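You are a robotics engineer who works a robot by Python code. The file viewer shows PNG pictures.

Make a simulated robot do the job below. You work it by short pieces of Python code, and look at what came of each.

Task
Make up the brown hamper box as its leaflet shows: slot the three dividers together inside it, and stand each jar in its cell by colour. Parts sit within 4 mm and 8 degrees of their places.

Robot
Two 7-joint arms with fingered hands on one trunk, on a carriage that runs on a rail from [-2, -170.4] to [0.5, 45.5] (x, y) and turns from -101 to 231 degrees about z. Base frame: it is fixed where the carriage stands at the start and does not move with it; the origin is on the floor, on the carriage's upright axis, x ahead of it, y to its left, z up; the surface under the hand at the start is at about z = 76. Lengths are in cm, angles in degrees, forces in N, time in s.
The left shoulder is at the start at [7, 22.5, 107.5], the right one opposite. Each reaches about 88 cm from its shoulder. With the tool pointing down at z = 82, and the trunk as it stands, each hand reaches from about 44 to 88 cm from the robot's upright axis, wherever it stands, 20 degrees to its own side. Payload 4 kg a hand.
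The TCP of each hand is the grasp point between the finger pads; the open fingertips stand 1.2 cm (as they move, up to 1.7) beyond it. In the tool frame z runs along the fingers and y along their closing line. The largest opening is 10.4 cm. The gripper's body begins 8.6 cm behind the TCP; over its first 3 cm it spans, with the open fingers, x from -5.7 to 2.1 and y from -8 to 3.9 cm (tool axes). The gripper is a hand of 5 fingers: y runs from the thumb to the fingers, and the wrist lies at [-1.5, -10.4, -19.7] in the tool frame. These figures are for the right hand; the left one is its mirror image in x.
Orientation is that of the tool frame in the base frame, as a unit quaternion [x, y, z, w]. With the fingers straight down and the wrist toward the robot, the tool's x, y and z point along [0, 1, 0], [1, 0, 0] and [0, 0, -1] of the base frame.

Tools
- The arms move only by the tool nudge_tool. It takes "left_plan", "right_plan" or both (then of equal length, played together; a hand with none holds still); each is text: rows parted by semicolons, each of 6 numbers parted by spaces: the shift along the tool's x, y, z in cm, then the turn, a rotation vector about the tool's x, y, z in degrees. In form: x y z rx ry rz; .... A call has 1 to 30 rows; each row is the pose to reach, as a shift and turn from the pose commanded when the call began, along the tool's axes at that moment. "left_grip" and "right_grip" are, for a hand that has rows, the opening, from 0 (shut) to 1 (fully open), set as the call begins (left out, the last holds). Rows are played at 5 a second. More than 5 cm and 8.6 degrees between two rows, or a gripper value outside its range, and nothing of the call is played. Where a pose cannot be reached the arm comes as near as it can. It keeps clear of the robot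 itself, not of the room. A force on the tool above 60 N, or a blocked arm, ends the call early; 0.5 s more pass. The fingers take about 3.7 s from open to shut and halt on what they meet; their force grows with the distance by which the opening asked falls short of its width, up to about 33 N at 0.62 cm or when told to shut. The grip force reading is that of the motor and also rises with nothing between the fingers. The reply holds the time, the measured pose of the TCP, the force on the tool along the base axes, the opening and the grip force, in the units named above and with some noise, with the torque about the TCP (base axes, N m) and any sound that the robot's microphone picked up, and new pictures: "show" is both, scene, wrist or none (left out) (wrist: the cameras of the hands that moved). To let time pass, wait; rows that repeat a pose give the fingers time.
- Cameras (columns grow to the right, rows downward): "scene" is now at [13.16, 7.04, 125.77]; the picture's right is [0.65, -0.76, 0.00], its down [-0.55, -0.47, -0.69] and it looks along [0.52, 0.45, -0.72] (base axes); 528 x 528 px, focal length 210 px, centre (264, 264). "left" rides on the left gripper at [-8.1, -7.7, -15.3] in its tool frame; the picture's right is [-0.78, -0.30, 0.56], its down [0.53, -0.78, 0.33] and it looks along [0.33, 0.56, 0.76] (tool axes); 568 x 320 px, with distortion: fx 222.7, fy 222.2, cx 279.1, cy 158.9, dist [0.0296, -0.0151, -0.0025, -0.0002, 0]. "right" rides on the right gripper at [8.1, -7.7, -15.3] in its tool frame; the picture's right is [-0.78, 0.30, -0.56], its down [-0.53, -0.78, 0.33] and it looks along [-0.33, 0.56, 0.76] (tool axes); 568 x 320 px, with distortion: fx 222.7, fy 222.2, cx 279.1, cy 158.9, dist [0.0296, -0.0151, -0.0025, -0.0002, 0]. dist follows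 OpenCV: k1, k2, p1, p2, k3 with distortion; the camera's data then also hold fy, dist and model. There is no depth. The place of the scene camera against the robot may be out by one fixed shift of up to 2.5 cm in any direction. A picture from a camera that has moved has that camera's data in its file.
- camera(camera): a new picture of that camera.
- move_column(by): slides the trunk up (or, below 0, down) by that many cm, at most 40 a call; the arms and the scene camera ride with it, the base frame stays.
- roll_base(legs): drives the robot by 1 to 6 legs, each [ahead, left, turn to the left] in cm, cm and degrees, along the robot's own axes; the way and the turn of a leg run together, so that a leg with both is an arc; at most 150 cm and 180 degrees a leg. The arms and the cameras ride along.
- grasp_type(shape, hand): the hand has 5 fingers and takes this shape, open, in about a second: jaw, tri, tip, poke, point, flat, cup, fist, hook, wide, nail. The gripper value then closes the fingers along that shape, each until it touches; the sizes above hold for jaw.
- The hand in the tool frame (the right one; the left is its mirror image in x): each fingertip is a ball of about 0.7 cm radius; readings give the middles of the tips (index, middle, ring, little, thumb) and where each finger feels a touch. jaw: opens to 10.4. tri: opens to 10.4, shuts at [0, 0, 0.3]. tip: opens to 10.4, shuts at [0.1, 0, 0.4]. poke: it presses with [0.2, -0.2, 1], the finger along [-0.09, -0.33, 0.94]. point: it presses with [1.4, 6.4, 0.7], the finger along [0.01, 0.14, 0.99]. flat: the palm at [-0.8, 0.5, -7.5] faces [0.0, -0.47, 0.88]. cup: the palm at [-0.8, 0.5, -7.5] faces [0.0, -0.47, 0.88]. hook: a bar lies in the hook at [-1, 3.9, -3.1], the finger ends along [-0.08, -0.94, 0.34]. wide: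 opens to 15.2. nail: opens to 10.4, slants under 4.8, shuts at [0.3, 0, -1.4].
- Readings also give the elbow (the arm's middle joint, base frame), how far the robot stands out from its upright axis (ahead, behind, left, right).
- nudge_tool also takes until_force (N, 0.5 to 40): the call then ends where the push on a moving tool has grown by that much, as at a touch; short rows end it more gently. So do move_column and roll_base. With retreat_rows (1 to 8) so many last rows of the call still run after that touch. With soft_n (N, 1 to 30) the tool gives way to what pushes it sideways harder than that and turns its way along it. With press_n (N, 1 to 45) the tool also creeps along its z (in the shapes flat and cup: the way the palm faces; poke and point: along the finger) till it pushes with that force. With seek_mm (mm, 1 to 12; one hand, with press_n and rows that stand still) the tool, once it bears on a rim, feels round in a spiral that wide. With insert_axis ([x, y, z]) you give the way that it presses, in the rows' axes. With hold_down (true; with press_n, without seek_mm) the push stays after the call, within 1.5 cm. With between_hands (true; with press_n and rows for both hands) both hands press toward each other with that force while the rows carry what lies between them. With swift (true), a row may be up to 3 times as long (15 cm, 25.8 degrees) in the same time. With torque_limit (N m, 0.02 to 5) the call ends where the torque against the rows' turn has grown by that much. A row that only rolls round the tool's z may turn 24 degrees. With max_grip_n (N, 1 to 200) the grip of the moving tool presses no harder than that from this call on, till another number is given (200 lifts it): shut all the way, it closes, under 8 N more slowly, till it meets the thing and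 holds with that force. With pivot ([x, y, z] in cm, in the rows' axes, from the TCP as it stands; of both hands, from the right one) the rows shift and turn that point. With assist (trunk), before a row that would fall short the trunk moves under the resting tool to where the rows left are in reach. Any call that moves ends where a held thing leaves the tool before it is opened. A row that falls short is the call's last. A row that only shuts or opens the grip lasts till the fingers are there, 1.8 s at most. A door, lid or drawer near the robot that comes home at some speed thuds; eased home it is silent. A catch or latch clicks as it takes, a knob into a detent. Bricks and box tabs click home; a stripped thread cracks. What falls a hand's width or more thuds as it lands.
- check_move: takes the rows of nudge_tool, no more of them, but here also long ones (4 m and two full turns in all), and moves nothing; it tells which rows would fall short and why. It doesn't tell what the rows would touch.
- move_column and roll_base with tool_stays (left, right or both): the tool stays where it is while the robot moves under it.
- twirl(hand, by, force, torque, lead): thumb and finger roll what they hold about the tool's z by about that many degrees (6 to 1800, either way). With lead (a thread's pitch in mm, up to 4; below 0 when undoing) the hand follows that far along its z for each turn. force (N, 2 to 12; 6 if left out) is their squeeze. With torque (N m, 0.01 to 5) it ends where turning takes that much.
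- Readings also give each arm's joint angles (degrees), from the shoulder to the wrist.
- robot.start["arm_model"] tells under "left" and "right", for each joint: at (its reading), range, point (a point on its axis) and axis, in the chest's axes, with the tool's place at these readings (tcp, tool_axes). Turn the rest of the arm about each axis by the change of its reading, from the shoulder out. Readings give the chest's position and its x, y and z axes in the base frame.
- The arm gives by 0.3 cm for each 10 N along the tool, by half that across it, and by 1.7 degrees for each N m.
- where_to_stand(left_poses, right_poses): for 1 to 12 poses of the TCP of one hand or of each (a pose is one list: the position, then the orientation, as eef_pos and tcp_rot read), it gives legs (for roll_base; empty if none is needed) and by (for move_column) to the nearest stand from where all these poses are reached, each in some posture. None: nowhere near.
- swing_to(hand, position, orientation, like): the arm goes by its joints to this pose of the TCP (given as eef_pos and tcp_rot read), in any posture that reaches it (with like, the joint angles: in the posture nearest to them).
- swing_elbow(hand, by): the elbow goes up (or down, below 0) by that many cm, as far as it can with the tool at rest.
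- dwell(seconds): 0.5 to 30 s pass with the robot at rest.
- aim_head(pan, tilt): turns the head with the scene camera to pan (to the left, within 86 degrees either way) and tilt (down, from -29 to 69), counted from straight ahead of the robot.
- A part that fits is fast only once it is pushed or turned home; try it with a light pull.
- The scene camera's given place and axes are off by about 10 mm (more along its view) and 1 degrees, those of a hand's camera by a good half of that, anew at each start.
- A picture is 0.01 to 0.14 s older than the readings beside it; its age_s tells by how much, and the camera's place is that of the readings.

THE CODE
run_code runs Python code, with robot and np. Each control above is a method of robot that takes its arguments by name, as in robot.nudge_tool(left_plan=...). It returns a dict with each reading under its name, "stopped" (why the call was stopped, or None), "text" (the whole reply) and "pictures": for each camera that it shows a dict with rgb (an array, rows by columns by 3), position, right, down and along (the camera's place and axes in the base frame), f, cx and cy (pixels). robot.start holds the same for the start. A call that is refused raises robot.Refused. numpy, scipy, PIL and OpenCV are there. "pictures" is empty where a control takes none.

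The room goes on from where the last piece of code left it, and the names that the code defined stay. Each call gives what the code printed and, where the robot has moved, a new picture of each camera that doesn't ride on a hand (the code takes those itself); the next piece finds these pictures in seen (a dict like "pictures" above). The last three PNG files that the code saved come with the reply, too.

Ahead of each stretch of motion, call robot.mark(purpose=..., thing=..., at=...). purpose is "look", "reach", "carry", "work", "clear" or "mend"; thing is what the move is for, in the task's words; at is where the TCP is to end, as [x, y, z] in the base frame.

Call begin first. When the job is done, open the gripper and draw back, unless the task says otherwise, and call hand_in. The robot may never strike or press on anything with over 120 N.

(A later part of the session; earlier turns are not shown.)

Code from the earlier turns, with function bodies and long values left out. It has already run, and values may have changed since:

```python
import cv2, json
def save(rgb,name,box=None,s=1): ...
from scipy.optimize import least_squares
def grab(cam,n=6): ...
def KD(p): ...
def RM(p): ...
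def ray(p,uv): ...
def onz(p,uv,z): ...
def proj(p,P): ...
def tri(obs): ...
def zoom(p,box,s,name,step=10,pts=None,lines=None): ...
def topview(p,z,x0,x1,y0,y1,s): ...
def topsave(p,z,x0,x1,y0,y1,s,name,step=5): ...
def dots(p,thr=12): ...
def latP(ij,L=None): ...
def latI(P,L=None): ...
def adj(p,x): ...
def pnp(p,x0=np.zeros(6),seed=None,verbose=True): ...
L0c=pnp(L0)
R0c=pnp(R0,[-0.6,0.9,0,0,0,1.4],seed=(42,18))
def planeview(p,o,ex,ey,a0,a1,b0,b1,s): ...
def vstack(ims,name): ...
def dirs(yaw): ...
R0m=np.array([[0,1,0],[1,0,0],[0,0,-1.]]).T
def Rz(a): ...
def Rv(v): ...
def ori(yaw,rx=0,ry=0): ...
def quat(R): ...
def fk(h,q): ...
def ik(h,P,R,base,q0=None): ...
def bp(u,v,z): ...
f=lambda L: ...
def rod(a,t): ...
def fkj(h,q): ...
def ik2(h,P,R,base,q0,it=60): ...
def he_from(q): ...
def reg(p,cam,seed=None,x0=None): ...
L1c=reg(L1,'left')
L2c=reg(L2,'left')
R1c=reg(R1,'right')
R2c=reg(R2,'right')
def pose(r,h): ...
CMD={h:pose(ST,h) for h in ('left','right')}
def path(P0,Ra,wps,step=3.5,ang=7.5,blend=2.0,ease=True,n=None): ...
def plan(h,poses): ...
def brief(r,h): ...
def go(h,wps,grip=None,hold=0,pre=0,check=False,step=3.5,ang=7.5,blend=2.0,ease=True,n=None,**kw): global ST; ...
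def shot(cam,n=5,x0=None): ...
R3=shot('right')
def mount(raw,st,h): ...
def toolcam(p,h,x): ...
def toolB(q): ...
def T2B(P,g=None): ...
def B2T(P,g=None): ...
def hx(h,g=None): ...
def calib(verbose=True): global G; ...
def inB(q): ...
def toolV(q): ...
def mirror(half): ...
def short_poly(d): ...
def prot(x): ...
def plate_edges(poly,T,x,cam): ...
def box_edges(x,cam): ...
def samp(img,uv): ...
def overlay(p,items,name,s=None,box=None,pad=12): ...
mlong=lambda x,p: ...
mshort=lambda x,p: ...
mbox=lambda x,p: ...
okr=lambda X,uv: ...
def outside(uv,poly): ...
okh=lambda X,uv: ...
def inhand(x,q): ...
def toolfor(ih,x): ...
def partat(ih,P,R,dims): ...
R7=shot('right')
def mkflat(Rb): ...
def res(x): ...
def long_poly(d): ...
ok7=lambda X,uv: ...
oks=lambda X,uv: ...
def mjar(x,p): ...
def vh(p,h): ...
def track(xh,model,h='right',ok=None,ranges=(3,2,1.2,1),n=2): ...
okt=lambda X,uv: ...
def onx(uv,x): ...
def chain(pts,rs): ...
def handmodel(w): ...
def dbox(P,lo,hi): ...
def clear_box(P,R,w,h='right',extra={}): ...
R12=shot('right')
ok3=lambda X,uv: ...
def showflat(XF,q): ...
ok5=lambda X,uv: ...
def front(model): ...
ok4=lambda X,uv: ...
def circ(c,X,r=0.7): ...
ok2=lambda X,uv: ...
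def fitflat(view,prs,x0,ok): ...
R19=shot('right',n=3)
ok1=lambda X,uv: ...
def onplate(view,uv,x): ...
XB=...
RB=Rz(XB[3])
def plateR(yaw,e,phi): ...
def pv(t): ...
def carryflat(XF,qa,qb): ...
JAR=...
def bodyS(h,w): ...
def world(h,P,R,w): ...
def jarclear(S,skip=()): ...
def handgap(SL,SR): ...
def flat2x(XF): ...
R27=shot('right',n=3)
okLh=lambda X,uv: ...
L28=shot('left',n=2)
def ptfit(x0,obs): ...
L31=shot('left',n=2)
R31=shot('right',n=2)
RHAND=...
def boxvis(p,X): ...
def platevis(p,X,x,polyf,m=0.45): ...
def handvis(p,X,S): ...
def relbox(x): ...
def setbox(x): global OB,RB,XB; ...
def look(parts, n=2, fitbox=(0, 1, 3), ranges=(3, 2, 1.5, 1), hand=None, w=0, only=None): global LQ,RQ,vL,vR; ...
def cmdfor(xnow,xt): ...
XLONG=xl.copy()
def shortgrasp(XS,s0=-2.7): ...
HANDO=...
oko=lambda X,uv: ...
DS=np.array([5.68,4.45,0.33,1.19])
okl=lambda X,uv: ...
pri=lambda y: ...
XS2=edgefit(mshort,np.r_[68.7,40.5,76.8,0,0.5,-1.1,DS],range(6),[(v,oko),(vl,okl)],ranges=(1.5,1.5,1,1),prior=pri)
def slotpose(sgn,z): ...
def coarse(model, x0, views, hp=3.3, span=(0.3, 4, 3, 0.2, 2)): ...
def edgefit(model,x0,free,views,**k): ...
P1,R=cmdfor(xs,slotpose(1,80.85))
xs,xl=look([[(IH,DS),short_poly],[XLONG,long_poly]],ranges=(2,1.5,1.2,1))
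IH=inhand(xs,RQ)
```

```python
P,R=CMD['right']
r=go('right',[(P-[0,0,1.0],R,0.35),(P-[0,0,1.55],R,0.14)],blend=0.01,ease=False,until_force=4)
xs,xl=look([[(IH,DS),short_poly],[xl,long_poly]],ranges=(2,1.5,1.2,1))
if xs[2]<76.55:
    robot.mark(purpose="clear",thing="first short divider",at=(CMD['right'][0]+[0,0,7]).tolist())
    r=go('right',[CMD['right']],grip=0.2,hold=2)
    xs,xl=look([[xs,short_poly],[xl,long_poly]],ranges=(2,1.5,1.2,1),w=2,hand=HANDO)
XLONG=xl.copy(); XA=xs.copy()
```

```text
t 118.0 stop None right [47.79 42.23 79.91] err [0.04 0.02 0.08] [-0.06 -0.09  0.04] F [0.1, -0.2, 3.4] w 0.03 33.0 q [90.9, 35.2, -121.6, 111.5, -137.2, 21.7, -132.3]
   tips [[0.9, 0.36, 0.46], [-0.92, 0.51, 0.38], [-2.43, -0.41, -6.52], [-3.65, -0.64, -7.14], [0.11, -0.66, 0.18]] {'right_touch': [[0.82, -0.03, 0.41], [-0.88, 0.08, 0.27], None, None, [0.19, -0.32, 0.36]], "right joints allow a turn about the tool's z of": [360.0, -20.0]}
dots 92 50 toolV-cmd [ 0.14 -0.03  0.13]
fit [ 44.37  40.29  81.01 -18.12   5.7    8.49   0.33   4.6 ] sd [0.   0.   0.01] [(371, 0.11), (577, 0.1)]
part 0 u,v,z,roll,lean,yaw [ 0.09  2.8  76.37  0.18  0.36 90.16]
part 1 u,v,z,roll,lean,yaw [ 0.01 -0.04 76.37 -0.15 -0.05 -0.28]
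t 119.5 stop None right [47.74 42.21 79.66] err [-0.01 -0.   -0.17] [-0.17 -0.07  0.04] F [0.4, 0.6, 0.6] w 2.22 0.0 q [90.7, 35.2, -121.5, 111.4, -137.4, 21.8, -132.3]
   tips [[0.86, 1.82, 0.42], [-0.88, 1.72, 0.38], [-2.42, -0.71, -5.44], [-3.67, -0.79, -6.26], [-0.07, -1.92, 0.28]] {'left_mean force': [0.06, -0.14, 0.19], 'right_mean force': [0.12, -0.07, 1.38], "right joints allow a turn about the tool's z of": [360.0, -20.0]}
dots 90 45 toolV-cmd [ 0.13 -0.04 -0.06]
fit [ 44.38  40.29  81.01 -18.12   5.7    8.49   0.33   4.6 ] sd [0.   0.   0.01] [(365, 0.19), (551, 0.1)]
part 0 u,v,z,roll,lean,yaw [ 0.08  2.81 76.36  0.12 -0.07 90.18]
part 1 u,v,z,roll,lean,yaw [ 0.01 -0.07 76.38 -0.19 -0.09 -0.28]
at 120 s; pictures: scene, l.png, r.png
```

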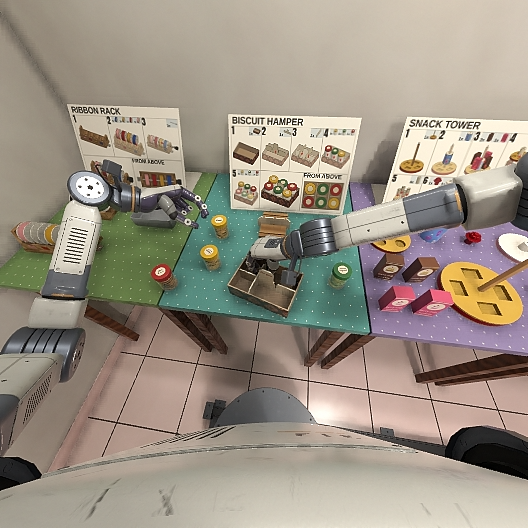

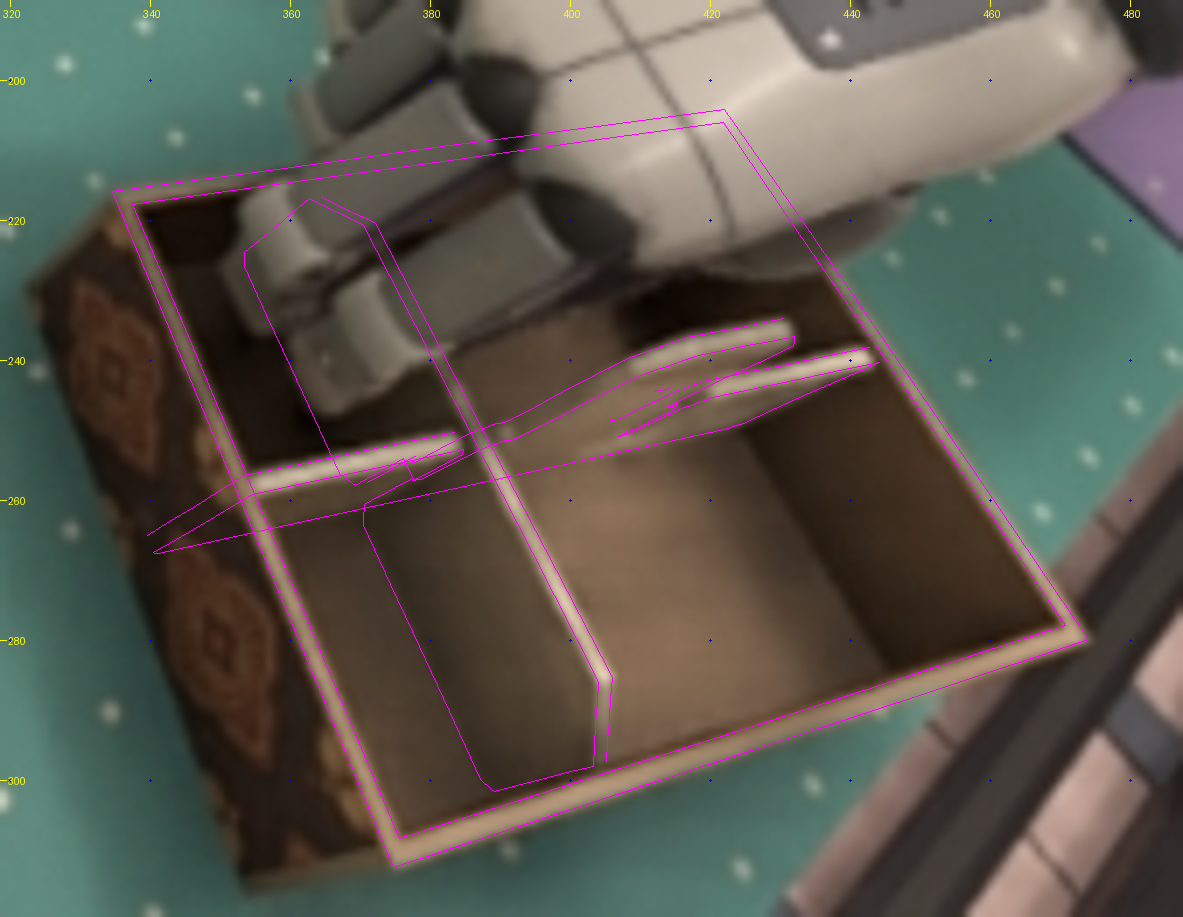

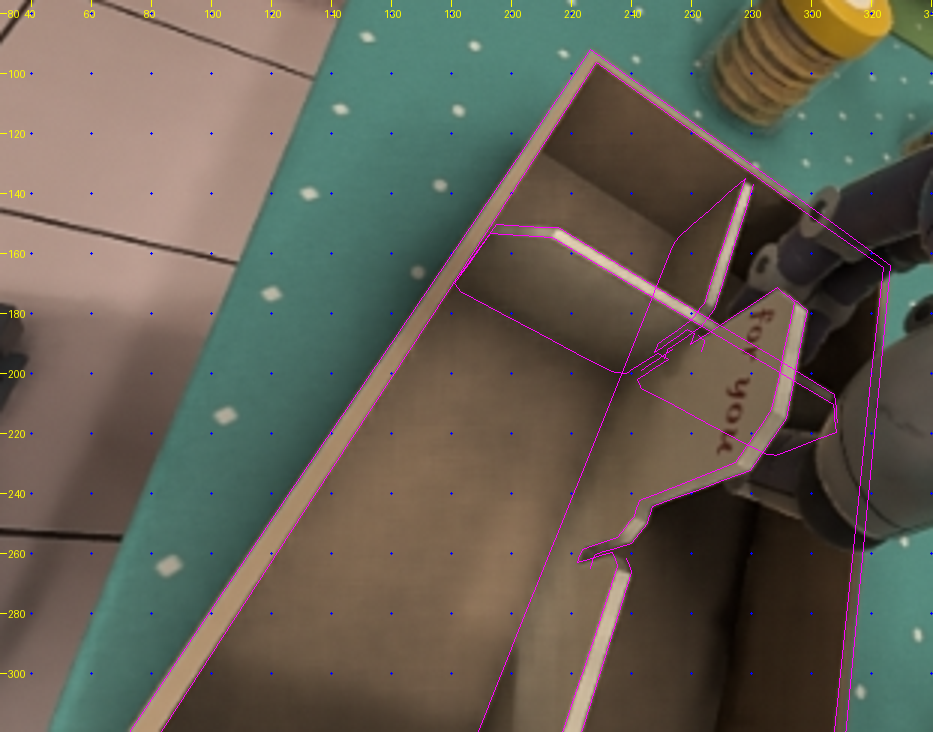

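```python
def shortgrasp(XS,s0=-2.95):
    Rp=Rz(XS[5]); c=XS[:3]+prot(XS)@[0,0,1.5]; R=ori(XS[5]-1.5,rx=-6)
    return c+Rp@[-0.1,s0,1.8]-R@[0,-0.1,0.35],R
Pg,Rg=shortgrasp(XS2); P0,Ra=CMD['right']
robot.mark(purpose="reach",thing="second short divider",at=Pg.tolist())
r=go('right',[(P0+[0.1,0,3],Ra,1.3),(P0+[2,-0.5,8],Ra,2.5),(Pg+[-2,0,7],Rg),(Pg+[0,0,3],Rg,1.8)],step=3,blend=1.2)
Q=shot('right',n=3); v=inB(Q); Lq=shot('left',n=3); vl=inB(Lq); print(toolV(Q)[0]-CMD['right'][0])
x=coarse(mshort,XS2,[(v,oko),(vl,okl)],span=(0.5,3,3,0.4,0.1))
XS2=edgefit(mshort,x,range(6),[(v,oko),(vl,okl)],ranges=(1.5,1.5,1,1),prior=pri)
it=[(mshort,XS2)]
overlay(v,it,'r.png',pad=25); overlay(vl,it+[(mlong,XLONG),(mshort,XA),(mbox,XB)],'l.png',pad=15)
```

```text
t 123.5 stop None right [68.6  37.69 83.37] err [-0.03  0.15 -0.09] [ 0.04 -0.08  0.29] F [-0.4, 0.0, 0.0] w 2.22 0.1 q [90.8, 22.2, -113.0, 84.4, -134.4, 62.9, -85.1]
   tips [[0.86, 1.82, 0.42], [-0.88, 1.72, 0.38], [-2.42, -0.71, -5.44], [-3.67, -0.79, -6.26], [-0.07, -1.92, 0.28]] {"right joints allow a turn about the tool's z of": [90.0, -50.0]}
pnp [-1.24  0.97 -0.05 -0.14 -0.31  1.39] n 42 42 rms 0.191
   pred [-0.24  1.   -0.09 -0.14 -0.25  1.34]
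pnp [-0.42  0.6  -0.02 -0.28 -0.35  0.17] n 97 98 rms 0.163
   pred [-0.42  0.61 -0.01 -0.29 -0.35  0.17]
[ 0.21  0.18 -0.05]
fit [68.35 40.53 76.8   0.    0.71 -1.2   5.68  4.45  0.33  1.19] sd [0.05 0.01 0.01 0.06 0.67 0.08] [(131, 0.1), (53, 0.2)]
at 124 s; pictures: scene, r.png, l.png
```

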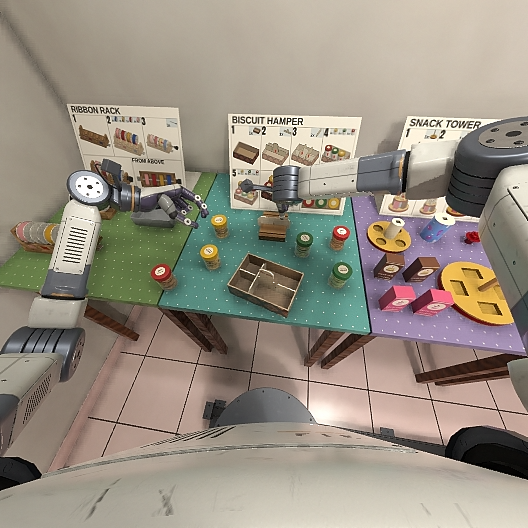

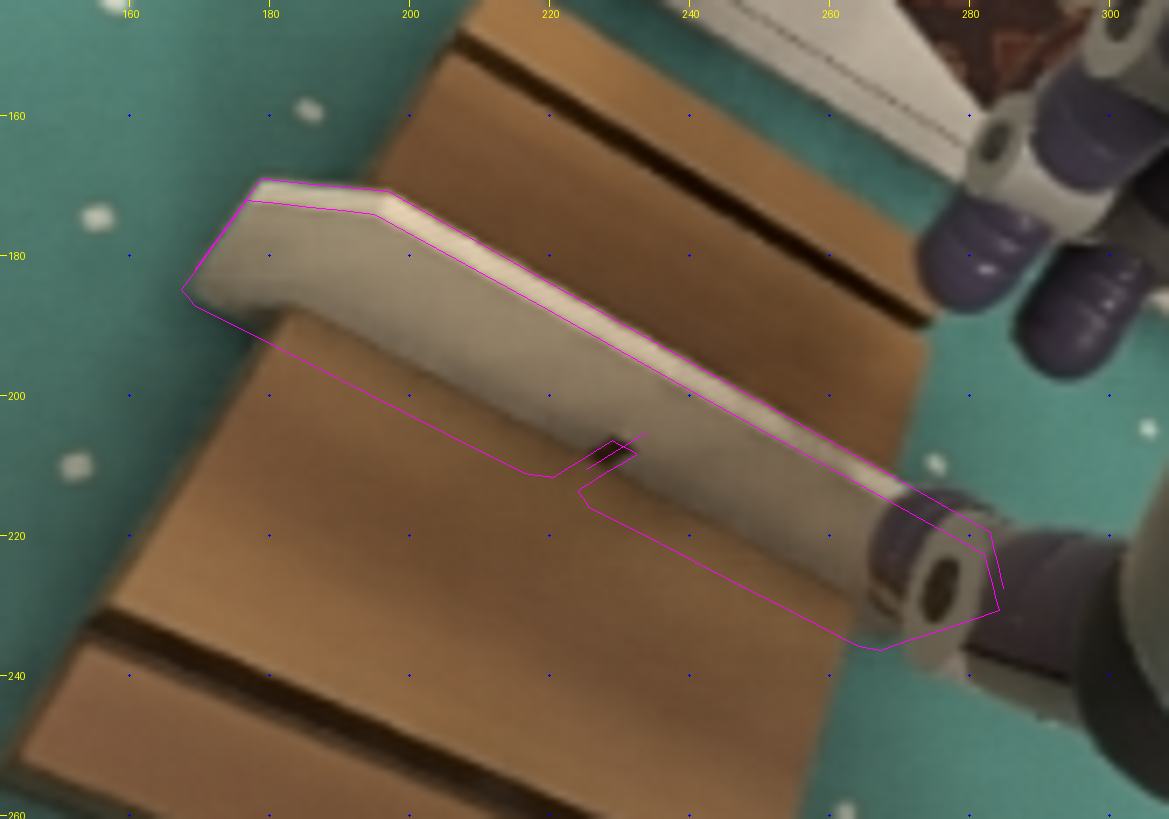

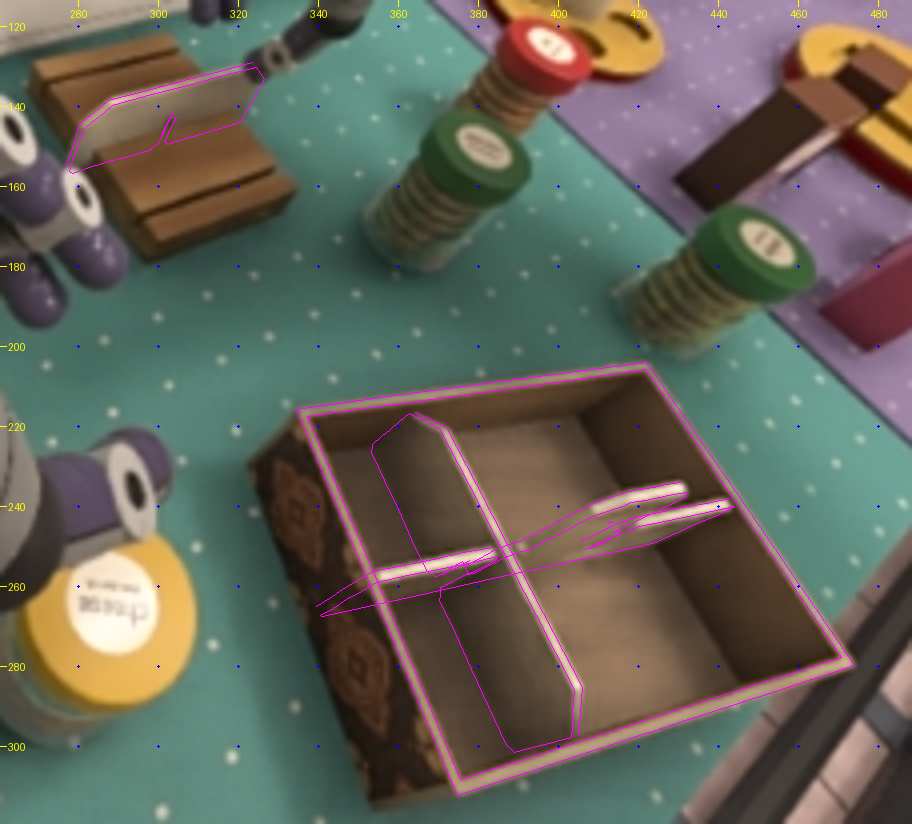

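```python
Pg,Rg=shortgrasp(XS2); Pg=Pg+[0.03,-0.05,0]
robot.mark(purpose="reach",thing="second short divider",at=Pg.tolist())
r=go('right',[(Pg+[0,0,2],Rg,1),(Pg,Rg,1)],blend=0.5)
r=go('right',[(Pg,Rg)],grip=0,hold=3)
Q=shot('right',n=2); v=inB(Q); okk=lambda X,uv:okr(X,uv)&outside(uv,RHAND)
x=edgefit(mshort,coarse(mshort,XS2,[(v,okk)]),range(6),[(v,okk)],ranges=(1.3,1.2,1),prior=pri)
IH=inhand(x,Q); xh=partat(IH,np.zeros(3),R0m,DS)[:6]; print(xh)
overlay(v,[(mshort,x)],'a.png',pad=25)
Ph,Rh=toolfor(IH,slotpose(-1,86.1))
W=[(Pg+[0,0,2.2],Rg,0.8),(Pg+[-2,0,9],Rg,2.5),(Ph+[3,0,1.5],Rh),(Ph,Rh,1.8)]
chk=robot.check_move(right_plan=plan('right',path(*CMD['right'],W+[(Ph-[0,0,9.7],Rh,3)],blend=1.5)))['text']; print(chk)
tc_=r.get('right_touch')
if 'every row' in chk and r['right_gripper_force']>25 and all(tc_[i] is not None for i in (0,1,4)):
    robot.mark(purpose="carry",thing="second short divider",at=(Ph-[0,0,9.7]).tolist())
    r=go('right',W,blend=1.5)
    USE_COARSE=True
    xs,_,_=look([[(IH,DS),short_poly],[XLONG,long_poly],[XA,short_poly]],only=[0])
    USE_COARSE=False
    IH=inhand(xs,RQ); print(partat(IH,np.zeros(3),R0m,DS)[:6])
```

```text
t 124.9 stop None right [68.31 37.54 80.5 ] err [0.01 0.01 0.04] [ 0.12 -0.16  0.28] F [1.2, 0.4, -0.4] w 2.22 0.1 q [87.9, 21.6, -114.1, 83.4, -137.4, 61.7, -82.8]
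   tips [[0.86, 1.82, 0.42], [-0.88, 1.72, 0.38], [-2.42, -0.71, -5.44], [-3.67, -0.79, -6.26], [-0.07, -1.92, 0.28]] {"right joints allow a turn about the tool's z of": [90.0, -50.0]}
t 127.3 stop None right [68.32 37.56 80.52] err [0.02 0.03 0.06] [ 0.04 -0.25  0.35] F [-0.5, -0.4, -0.4] w 0.01 32.6 q [87.9, 21.7, -114.1, 83.4, -137.5, 61.7, -82.8]
   tips [[0.84, 0.43, 0.32], [-0.91, 0.54, 0.42], [-2.44, -0.59, -6.39], [-3.78, -0.69, -6.96], [-0.02, -0.66, 0.31]] {'left_mean force': [-0.03, -0.08, 0.13], 'right_mean force': [0.09, 0.23, 0.23], 'right_touch': [[0.82, 0.09, 0.34], [-0.95, 0.08, 0.28], None, None, [0.02, -0.23, 0.36]], "right joints allow a turn about the tool's z of": [90.0, -50.0]}
pnp [-1.25  0.94 -0.05 -0.25 -0.29  1.3 ] n 32 33 rms 0.199
   pred [-1.24  0.97 -0.05 -0.14 -0.31  1.39]
fit [68.48 40.46 76.8   0.    1.71 -2.17  5.68  4.45  0.33  1.19] sd [0.03 0.01 0.01 0.06 0.43 0.07] [(152, 0.1)]
[-0.48  2.85 -3.7   0.07  8.01 -0.1 ]
every row is in reach
right fingertips at the last pose, as now bent (base frame): [[45.5, 37.4, 79.7], [47.2, 36.9, 79.7], [48.0, 34.4, 86.3], [49.1, 33.9, 86.9], [45.9, 36.0, 79.8]]
t 131.9 stop None right [46.24 36.58 89.78] err [ 0.09 -0.02 -0.05] [-0.37 -0.23  0.13] F [0.7, -0.2, -0.2] w 0.01 33.1 q [109.7, 47.0, -126.4, 124.8, -114.3, 22.3, -150.0]
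   tips [[0.84, 0.43, 0.32], [-0.91, 0.54, 0.42], [-2.51, -0.53, -6.53], [-3.72, -0.62, -7.05], [-0.02, -0.66, 0.31]] {'right_touch': [[0.73, 0.09, 0.3], [-0.95, 0.01, 0.34], None, None, [0.06, -0.2, 0.42]], "right joints allow a turn about the tool's z of": [350.0, 0.0]}
dots 93 66 toolV-cmd [0.13 0.01 0.01]
fit [ 44.36  40.3   81.01 -18.15   5.7    8.49   0.33   4.6 ] sd [0.   0.   0.02] [(427, 0.1), (516, 0.1)]
part 0 u,v,z,roll,lean,yaw [ 0.19 -2.95 86.13 -1.2   0.57 89.2 ]
[-0.51  2.82 -3.65 -0.8   8.31 -1.18]
at 132 s; pictures: scene, a.png, l.png, r.png
```

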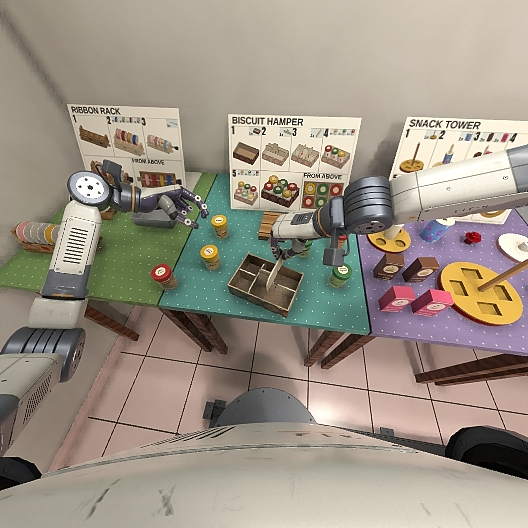

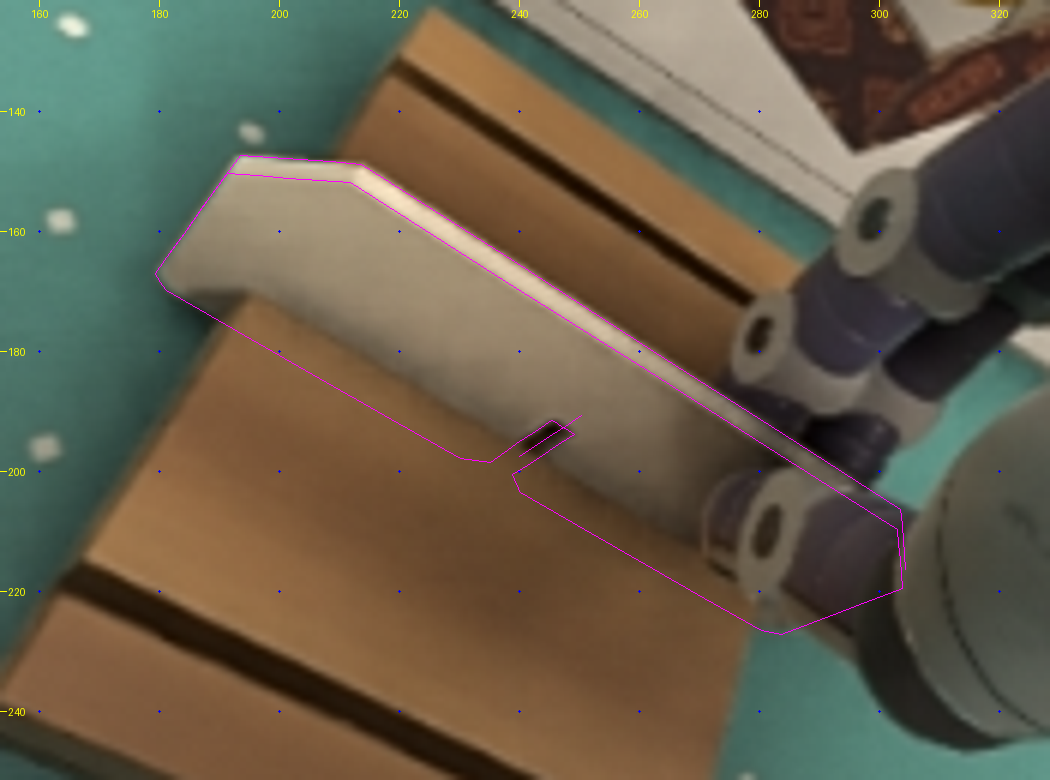

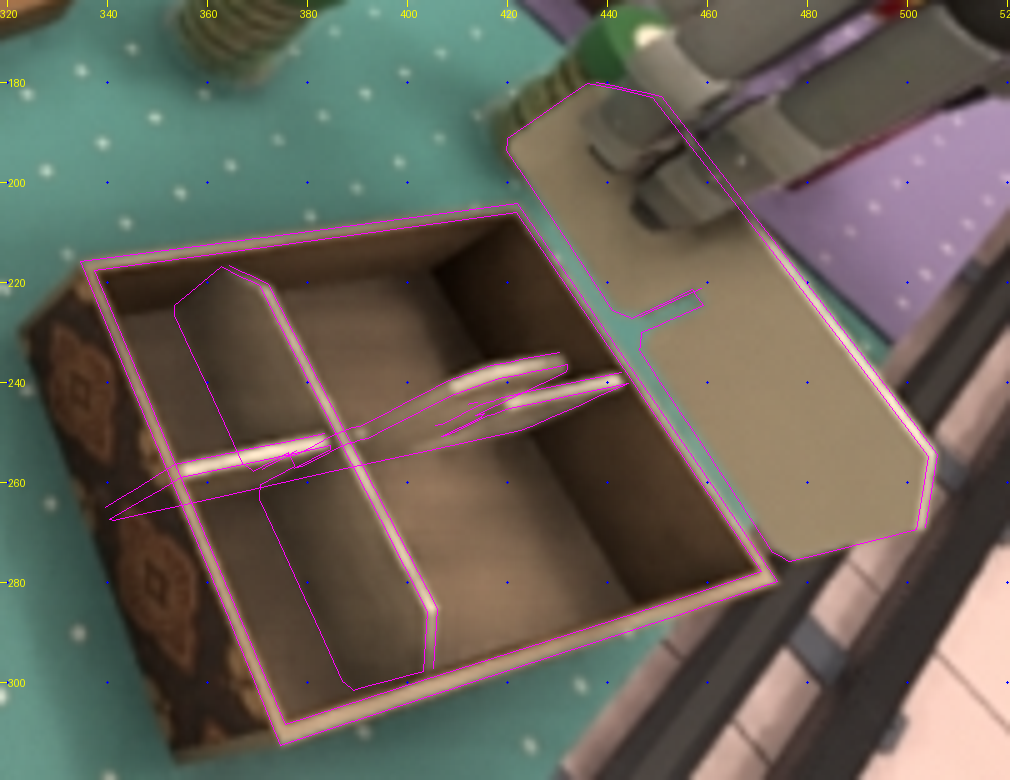

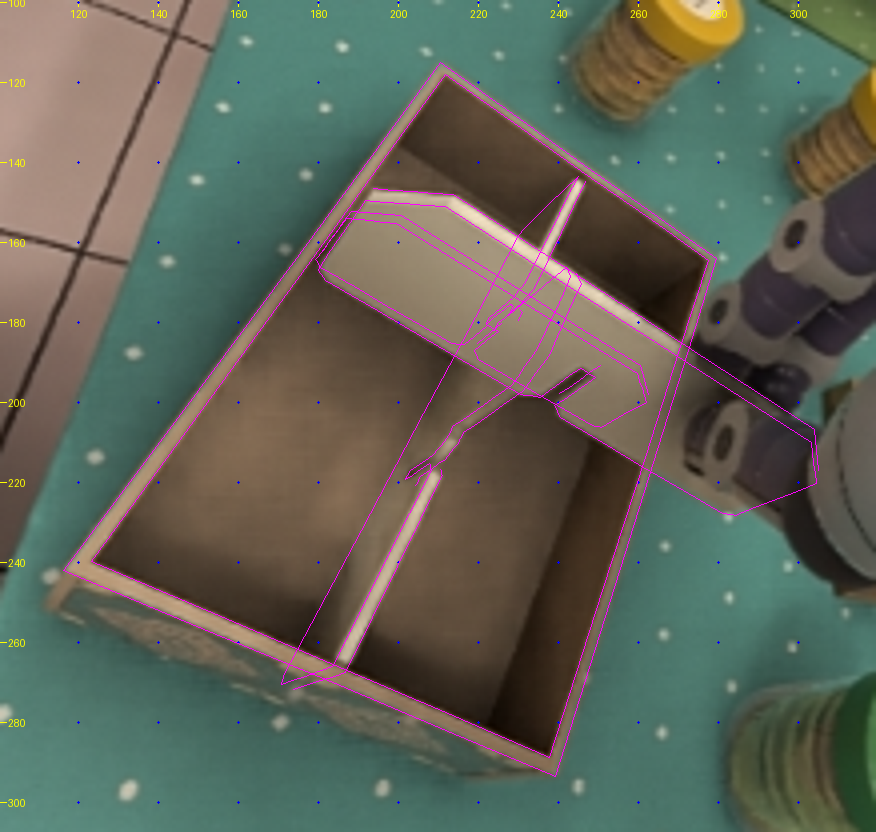

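```python
def lookS(only=[0]):
    global xs,xl,xa,IH
    xs,xl,xa=look([[(IH,DS),short_poly],[XLONG,long_poly],[XA,short_poly]],only=only,ranges=(1.8,1.5,1.2,1))
    IH=inhand(xs,RQ); print(partat(IH,np.zeros(3),R0m,DS)[:6],'target',relbox(slotpose(-1,81))[:2])
P1,R=cmdfor(xs,slotpose(-1,81.4))
r=go('right',[(P1+[0,0,3.5],R,0.9),(P1,R,0.9)],blend=0.5)
lookS()
e=(relbox(xs)-relbox(slotpose(-1,81)))[:2]
if np.linalg.norm(e)>0.12:
    P1,R=cmdfor(xs,slotpose(-1,81.1)); r=go('right',[(P1,R,0.2)],blend=0.01); lookS()
```

```text
t 133.5 stop None right [45.99 36.57 85.01] err [-0.06 -0.07 -0.04] [-0.21 -0.24  0.1 ] F [-0.2, 1.0, 0.4] w 0.01 33.2 q [100.0, 47.4, -124.8, 121.9, -123.0, 19.9, -148.4]
   tips [[0.84, 0.43, 0.32], [-0.87, 0.37, 0.41], [-2.51, -0.53, -6.53], [-3.72, -0.62, -7.05], [-0.02, -0.66, 0.31]] {'right_touch': [[0.73, 0.12, 0.26], [-0.94, 0.11, 0.35], None, None, [0.06, -0.18, 0.32]], "right joints allow a turn about the tool's z of": [350.0, -10.0]}
dots 97 55 toolV-cmd [ 0.02 -0.1  -0.04]
fit [ 44.36  40.3   81.01 -18.17   5.7    8.49   0.33   4.6 ] sd [0.   0.   0.02] [(293, 0.1), (518, 0.1)]
part 0 u,v,z,roll,lean,yaw [-0.05 -3.06 81.34  0.14 -0.22 90.06]
[-0.5   2.81 -3.66 -0.64  8.26 -1.17] target [ 0.01 -2.94]
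t 134.4 stop None right [46.16 36.74 84.81] err [ 0.02 -0.01 -0.01] [ 0.13 -0.31  0.16] F [0.3, 0.0, 0.6] w 0.01 32.7 q [99.3, 47.0, -124.3, 121.4, -123.6, 20.0, -148.0]
   tips [[0.84, 0.43, 0.32], [-0.87, 0.37, 0.41], [-2.51, -0.53, -6.53], [-3.72, -0.62, -7.05], [-0.02, -0.66, 0.31]] {'right_touch': [[0.82, 0.12, 0.18], [-0.88, 0.09, 0.29], None, None, [-0.02, -0.23, 0.27]], "right joints allow a turn about the tool's z of": [350.0, -10.0]}
dots 102 55 toolV-cmd [ 0.09  0.03 -0.04]
fit [ 44.36  40.3   81.01 -18.18   5.7    8.49   0.33   4.6 ] sd [0.   0.   0.02] [(290, 0.1), (535, 0.1)]
part 0 u,v,z,roll,lean,yaw [ 0.04 -2.78 81.11  0.06 -0.21 89.98]
[-0.5   2.8  -3.66 -0.66  8.27 -1.2 ] target [ 0.01 -2.94]
at 134 s; pictures: scene, l.png, r.png
```

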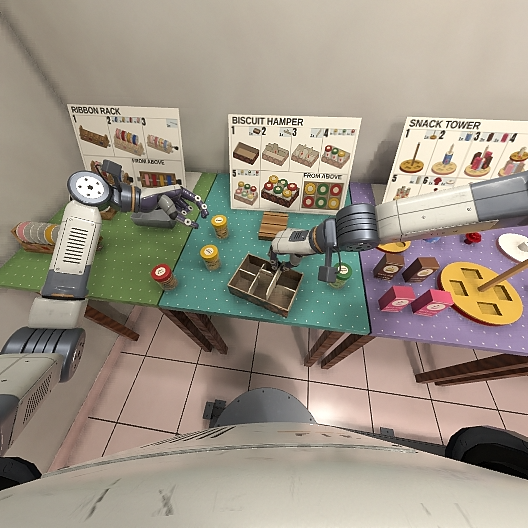

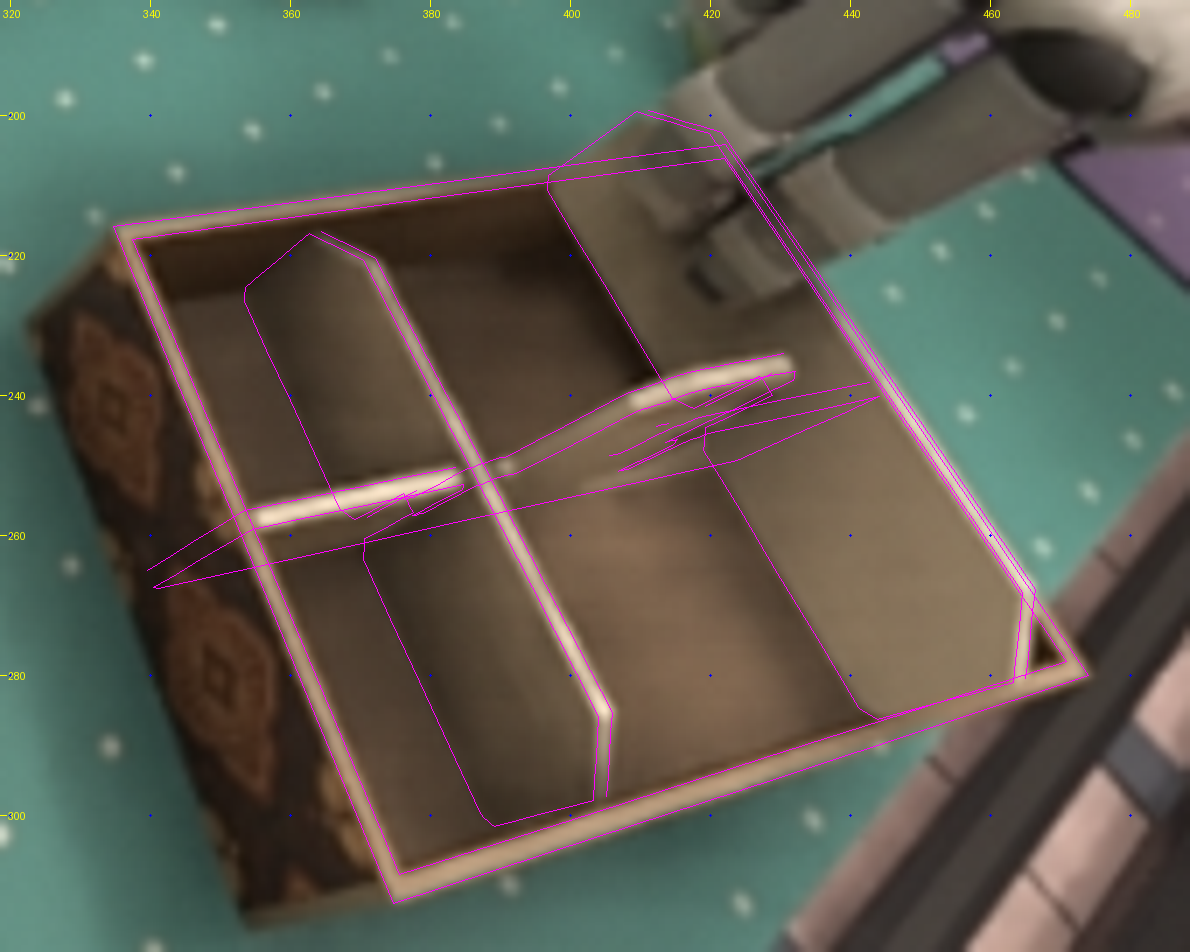

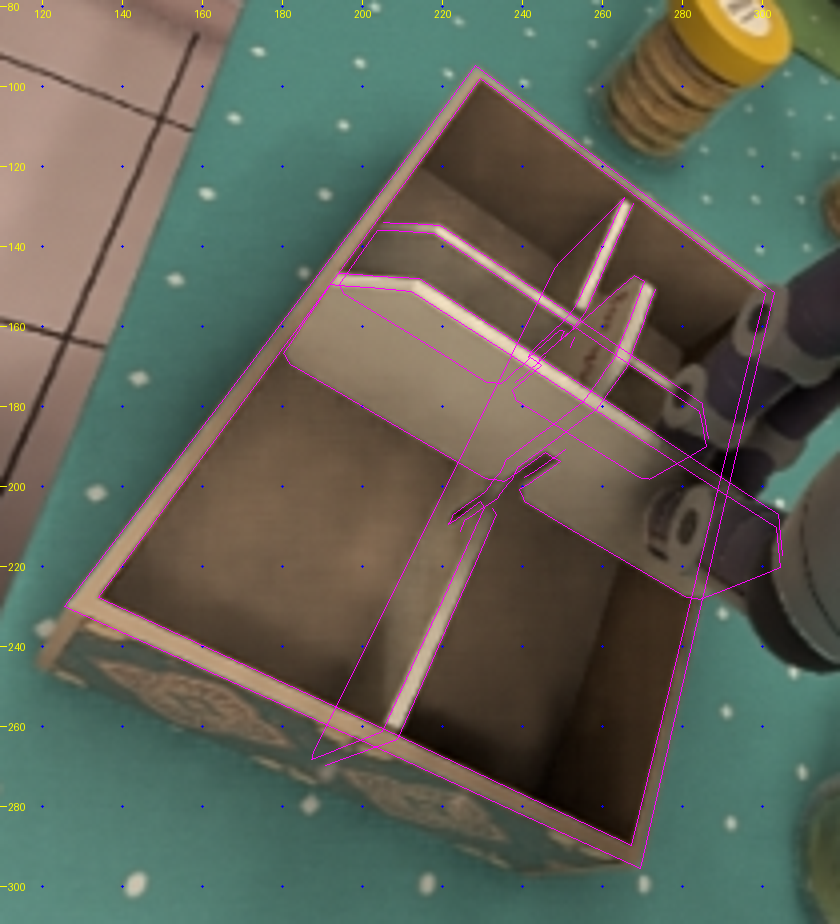

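```python
P1,R=cmdfor(xs,slotpose(-1,80.85)); P1=P1+RB@[0.01,0.07,0]
robot.mark(purpose="work",thing="second short divider",at=(P1-[0,0,4.45]).tolist())
r=go('right',[(P1,R,0.25),(P1-[0,0,3.1],R,0.35)],blend=0.01,ease=False,until_force=5)
lookS([0,1])
if not r['stopped'] and xs[2]<78.0 and abs(xs[3])<2:
    P,R=CMD['right']
    r=go('right',[(P-[0,0,1.0],R,0.35),(P-[0,0,1.53],R,0.14)],blend=0.01,ease=False,until_force=4)
    lookS([0,1])
```

```text
t 136.8 stop None right [46.18 36.69 81.42] err [ 0.08 -0.   -0.04] [-0.13 -0.37  0.13] F [-0.6, 0.2, 0.1] w 0.01 32.7 q [92.5, 46.6, -122.3, 118.9, -129.8, 20.1, -146.5]
   tips [[0.89, 0.39, 0.29], [-0.87, 0.37, 0.41], [-2.51, -0.53, -6.53], [-3.72, -0.62, -7.05], [-0.02, -0.66, 0.31]] {'right_touch': [[0.91, 0.05, 0.31], [-0.89, 0.05, 0.29], None, None, [0.04, -0.33, 0.3]], "right joints allow a turn about the tool's z of": [360.0, -10.0]}
dots 95 48 toolV-cmd [ 0.13 -0.02 -0.04]
fit [ 44.33  40.31  81.01 -18.24   5.7    8.49   0.33   4.6 ] sd [0.   0.   0.01] [(402, 0.1), (598, 0.1)]
part 0 u,v,z,roll,lean,yaw [ 0.09 -2.96 77.75  0.28  0.38 90.47]
part 1 u,v,z,roll,lean,yaw [ 0.02 -0.   76.33 -0.02  0.2  -0.18]
[-0.55  2.83 -3.64 -0.14  8.42 -0.77] target [ 0.05 -2.93]
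t 138.5 stop None right [46.1  36.62 80.05] err [ 0.   -0.07  0.12] [-0.13 -0.37  0.13] F [-0.4, 0.0, 3.1] w 0.01 32.9 q [89.6, 46.4, -121.3, 117.6, -132.2, 19.9, -146.0]
   tips [[0.89, 0.39, 0.29], [-0.87, 0.37, 0.41], [-2.51, -0.53, -6.53], [-3.72, -0.62, -7.05], [-0.02, -0.66, 0.31]] {'right_touch': [[0.92, 0.09, 0.25], [-0.95, 0.01, 0.25], None, None, [-0.04, -0.22, 0.26]], "right joints allow a turn about the tool's z of": [360.0, -10.0]}
dots 101 45 toolV-cmd [ 0.1  -0.01  0.12]
fit [ 44.33  40.31  81.01 -18.24   5.7    8.49   0.33   4.6 ] sd [0.   0.   0.01] [(407, 0.1), (601, 0.1)]
part 0 u,v,z,roll,lean,yaw [ 0.1  -2.98 76.39 -0.12  0.8  90.36]
part 1 u,v,z,roll,lean,yaw [ 0.03 -0.01 76.33 -0.08 -0.04 -0.17]
[-0.58  2.79 -3.63 -0.52  8.9  -0.87] target [ 0.05 -2.93]
at 139 s; pictures: scene, l.png, r.png
```

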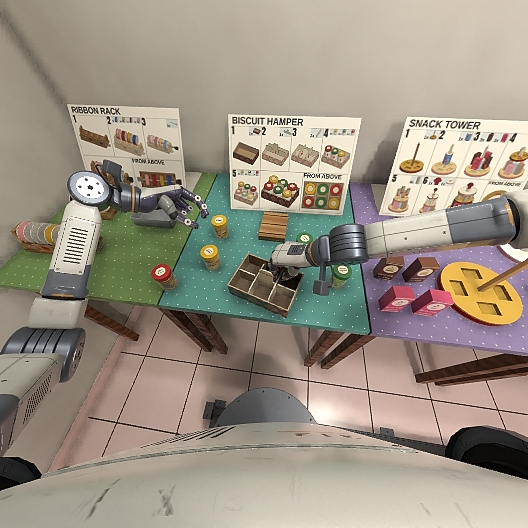

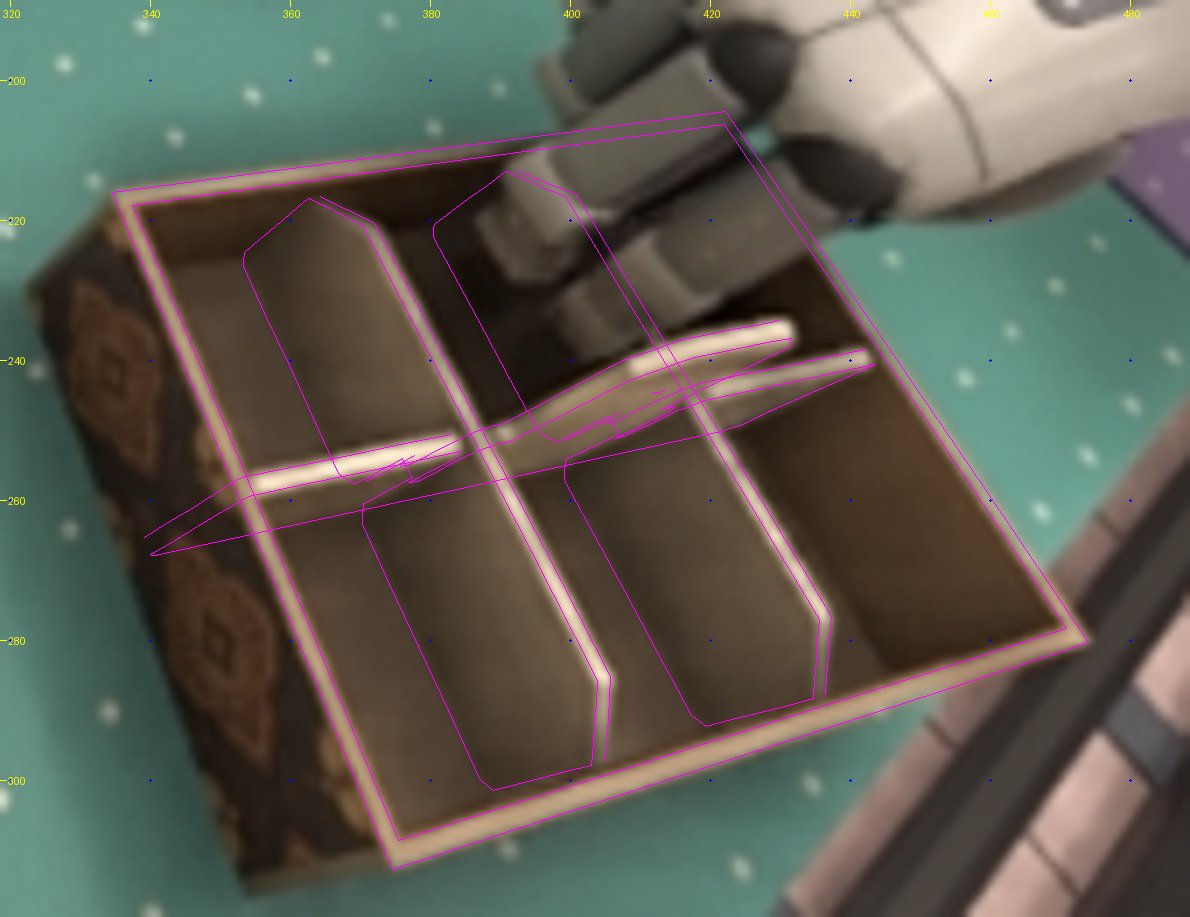

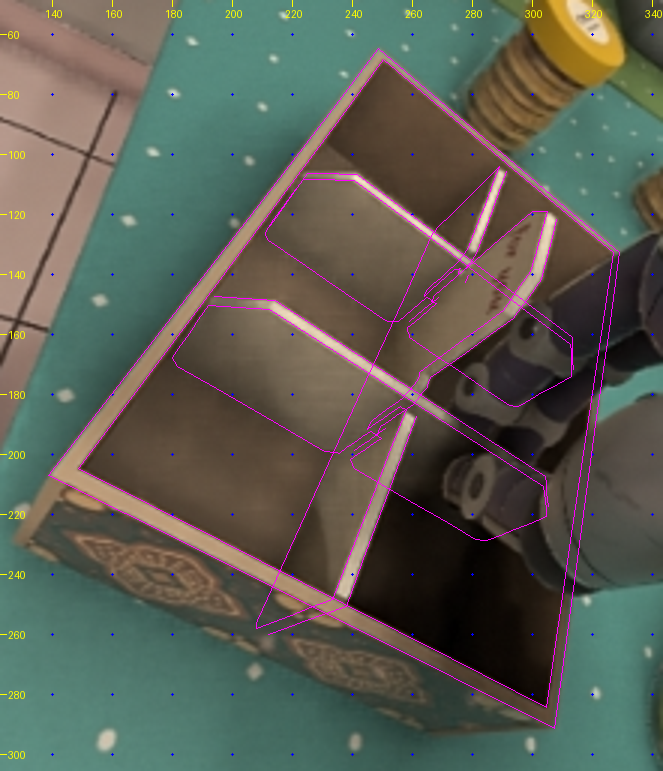

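```python
XLONG=xl.copy(); XBs=xs.copy()
calib(False)
def label(p,J,z=None):
    z=J[2] if z is None else z; s=20; W=3.2
    uv=proj(p,J); Hh,Ww=p['rgb'].shape[:2]
    im=topview(p,z,J[0]-W,J[0]+W,J[1]-W,J[1]+W,s); mn=im.min(2)
    c=mn[34:94,34:94]; hi=np.percentile(c,85); yy,xx=np.mgrid[:mn.shape[0],:mn.shape[1]]; rr=np.hypot(yy-W*s,xx-W*s)/s
    lo=np.median(mn[(rr>1.75)&(rr<2.05)])
    if hi-lo<40: return None
    m=((mn>(hi+lo)/2)&(rr<2.1)).astype(np.uint8); cs,_=cv2.findContours(cv2.morphologyEx(m,cv2.MORPH_CLOSE,np.ones((7,7))),cv2.RETR_EXTERNAL,cv2.CHAIN_APPROX_NONE)
    if not cs: return None
    C=max(cs,key=cv2.contourArea)[:,0].astype(float); P=np.c_[J[0]+W-C[:,1]/s,J[1]+W-C[:,0]/s]
    f=least_squares(lambda x:np.linalg.norm(P-x[:2],axis=1)-x[2],np.r_[P.mean(0),1.3],loss='cauchy',f_scale=0.03)
    if np.percentile(abs(f.fun),80)>0.06 or not 1.1<f.x[2]<1.6: return None
    return np.r_[f.x[:2],z],f.x[2]
ALLV=[inB(q) for q in (L0c,R0c,L1c,R1c,L2c,R2c,R3,R7,R12,R19,R27,L28,L31,R31)]
JAR['yelF']=np.array([63.4,57.9,83.25])
for k,J in JAR.items():
    obs=[]
    for p in ALLV:
        o=label(p,J,83.25)
        if o: obs.append((p,proj(p,o[0])))
    X,e=tri(obs); print(k,len(obs),X,abs(np.array(e)).max()); JAR[k]=X
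def ring(p,J,r,dz): a=np.linspace(0,2*np.pi,49); return proj(p,np.c_[J[0]+r*np.cos(a),J[1]+r*np.sin(a),np.full(49,J[2]-dz)])
def jarover(p,J,name,rl=2.5,hl=1.5,rb=2.35,pad=10,extra=[]):
    L=[ring(p,J,rl,0),ring(p,J,rl,hl),ring(p,J,rb,7.25)]+extra; a=np.concatenate(L); Hh,Ww=p['rgb'].shape[:2]
    box=(int(max(0,a[:,0].min()-pad)),int(max(0,a[:,1].min()-pad)),int(min(Ww,a[:,0].max()+pad)),int(min(Hh,a[:,1].max()+pad)))
    zoom(p,box,max(2,int(min(1000/(box[2]-box[0]),800/(box[3]-box[1])))),name,step=20,lines=L)
jarover(inB(R7),JAR['yelF'],'a.png'); jarover(inB(R7),JAR['yelN'],'r.png'); jarover(inB(L0c),JAR['grnN'],'l.png')
```

```text
scale 1.0140 [-0.69  0.58 -0.42  0.01] R [ 0.53 -0.42 -0.34 -0.24 -0.14 -0.67] L [ 0.11  0.29 -0.74  0.15 -0.2   0.59]
redL 4 [42.22 68.81 83.15] 0.1
yelN 10 [50.46 57.63 83.24] 0.2
yelF 10 [63.33 57.94 83.23] 0.2
grnF 7 [58.56 30.31 83.24] 0.2
redR 8 [62.5  19.28 83.24] 0.3
grnN 4 [48.42 20.09 83.22] 0.2
at 139 s; pictures: a.png, r.png, l.png
```

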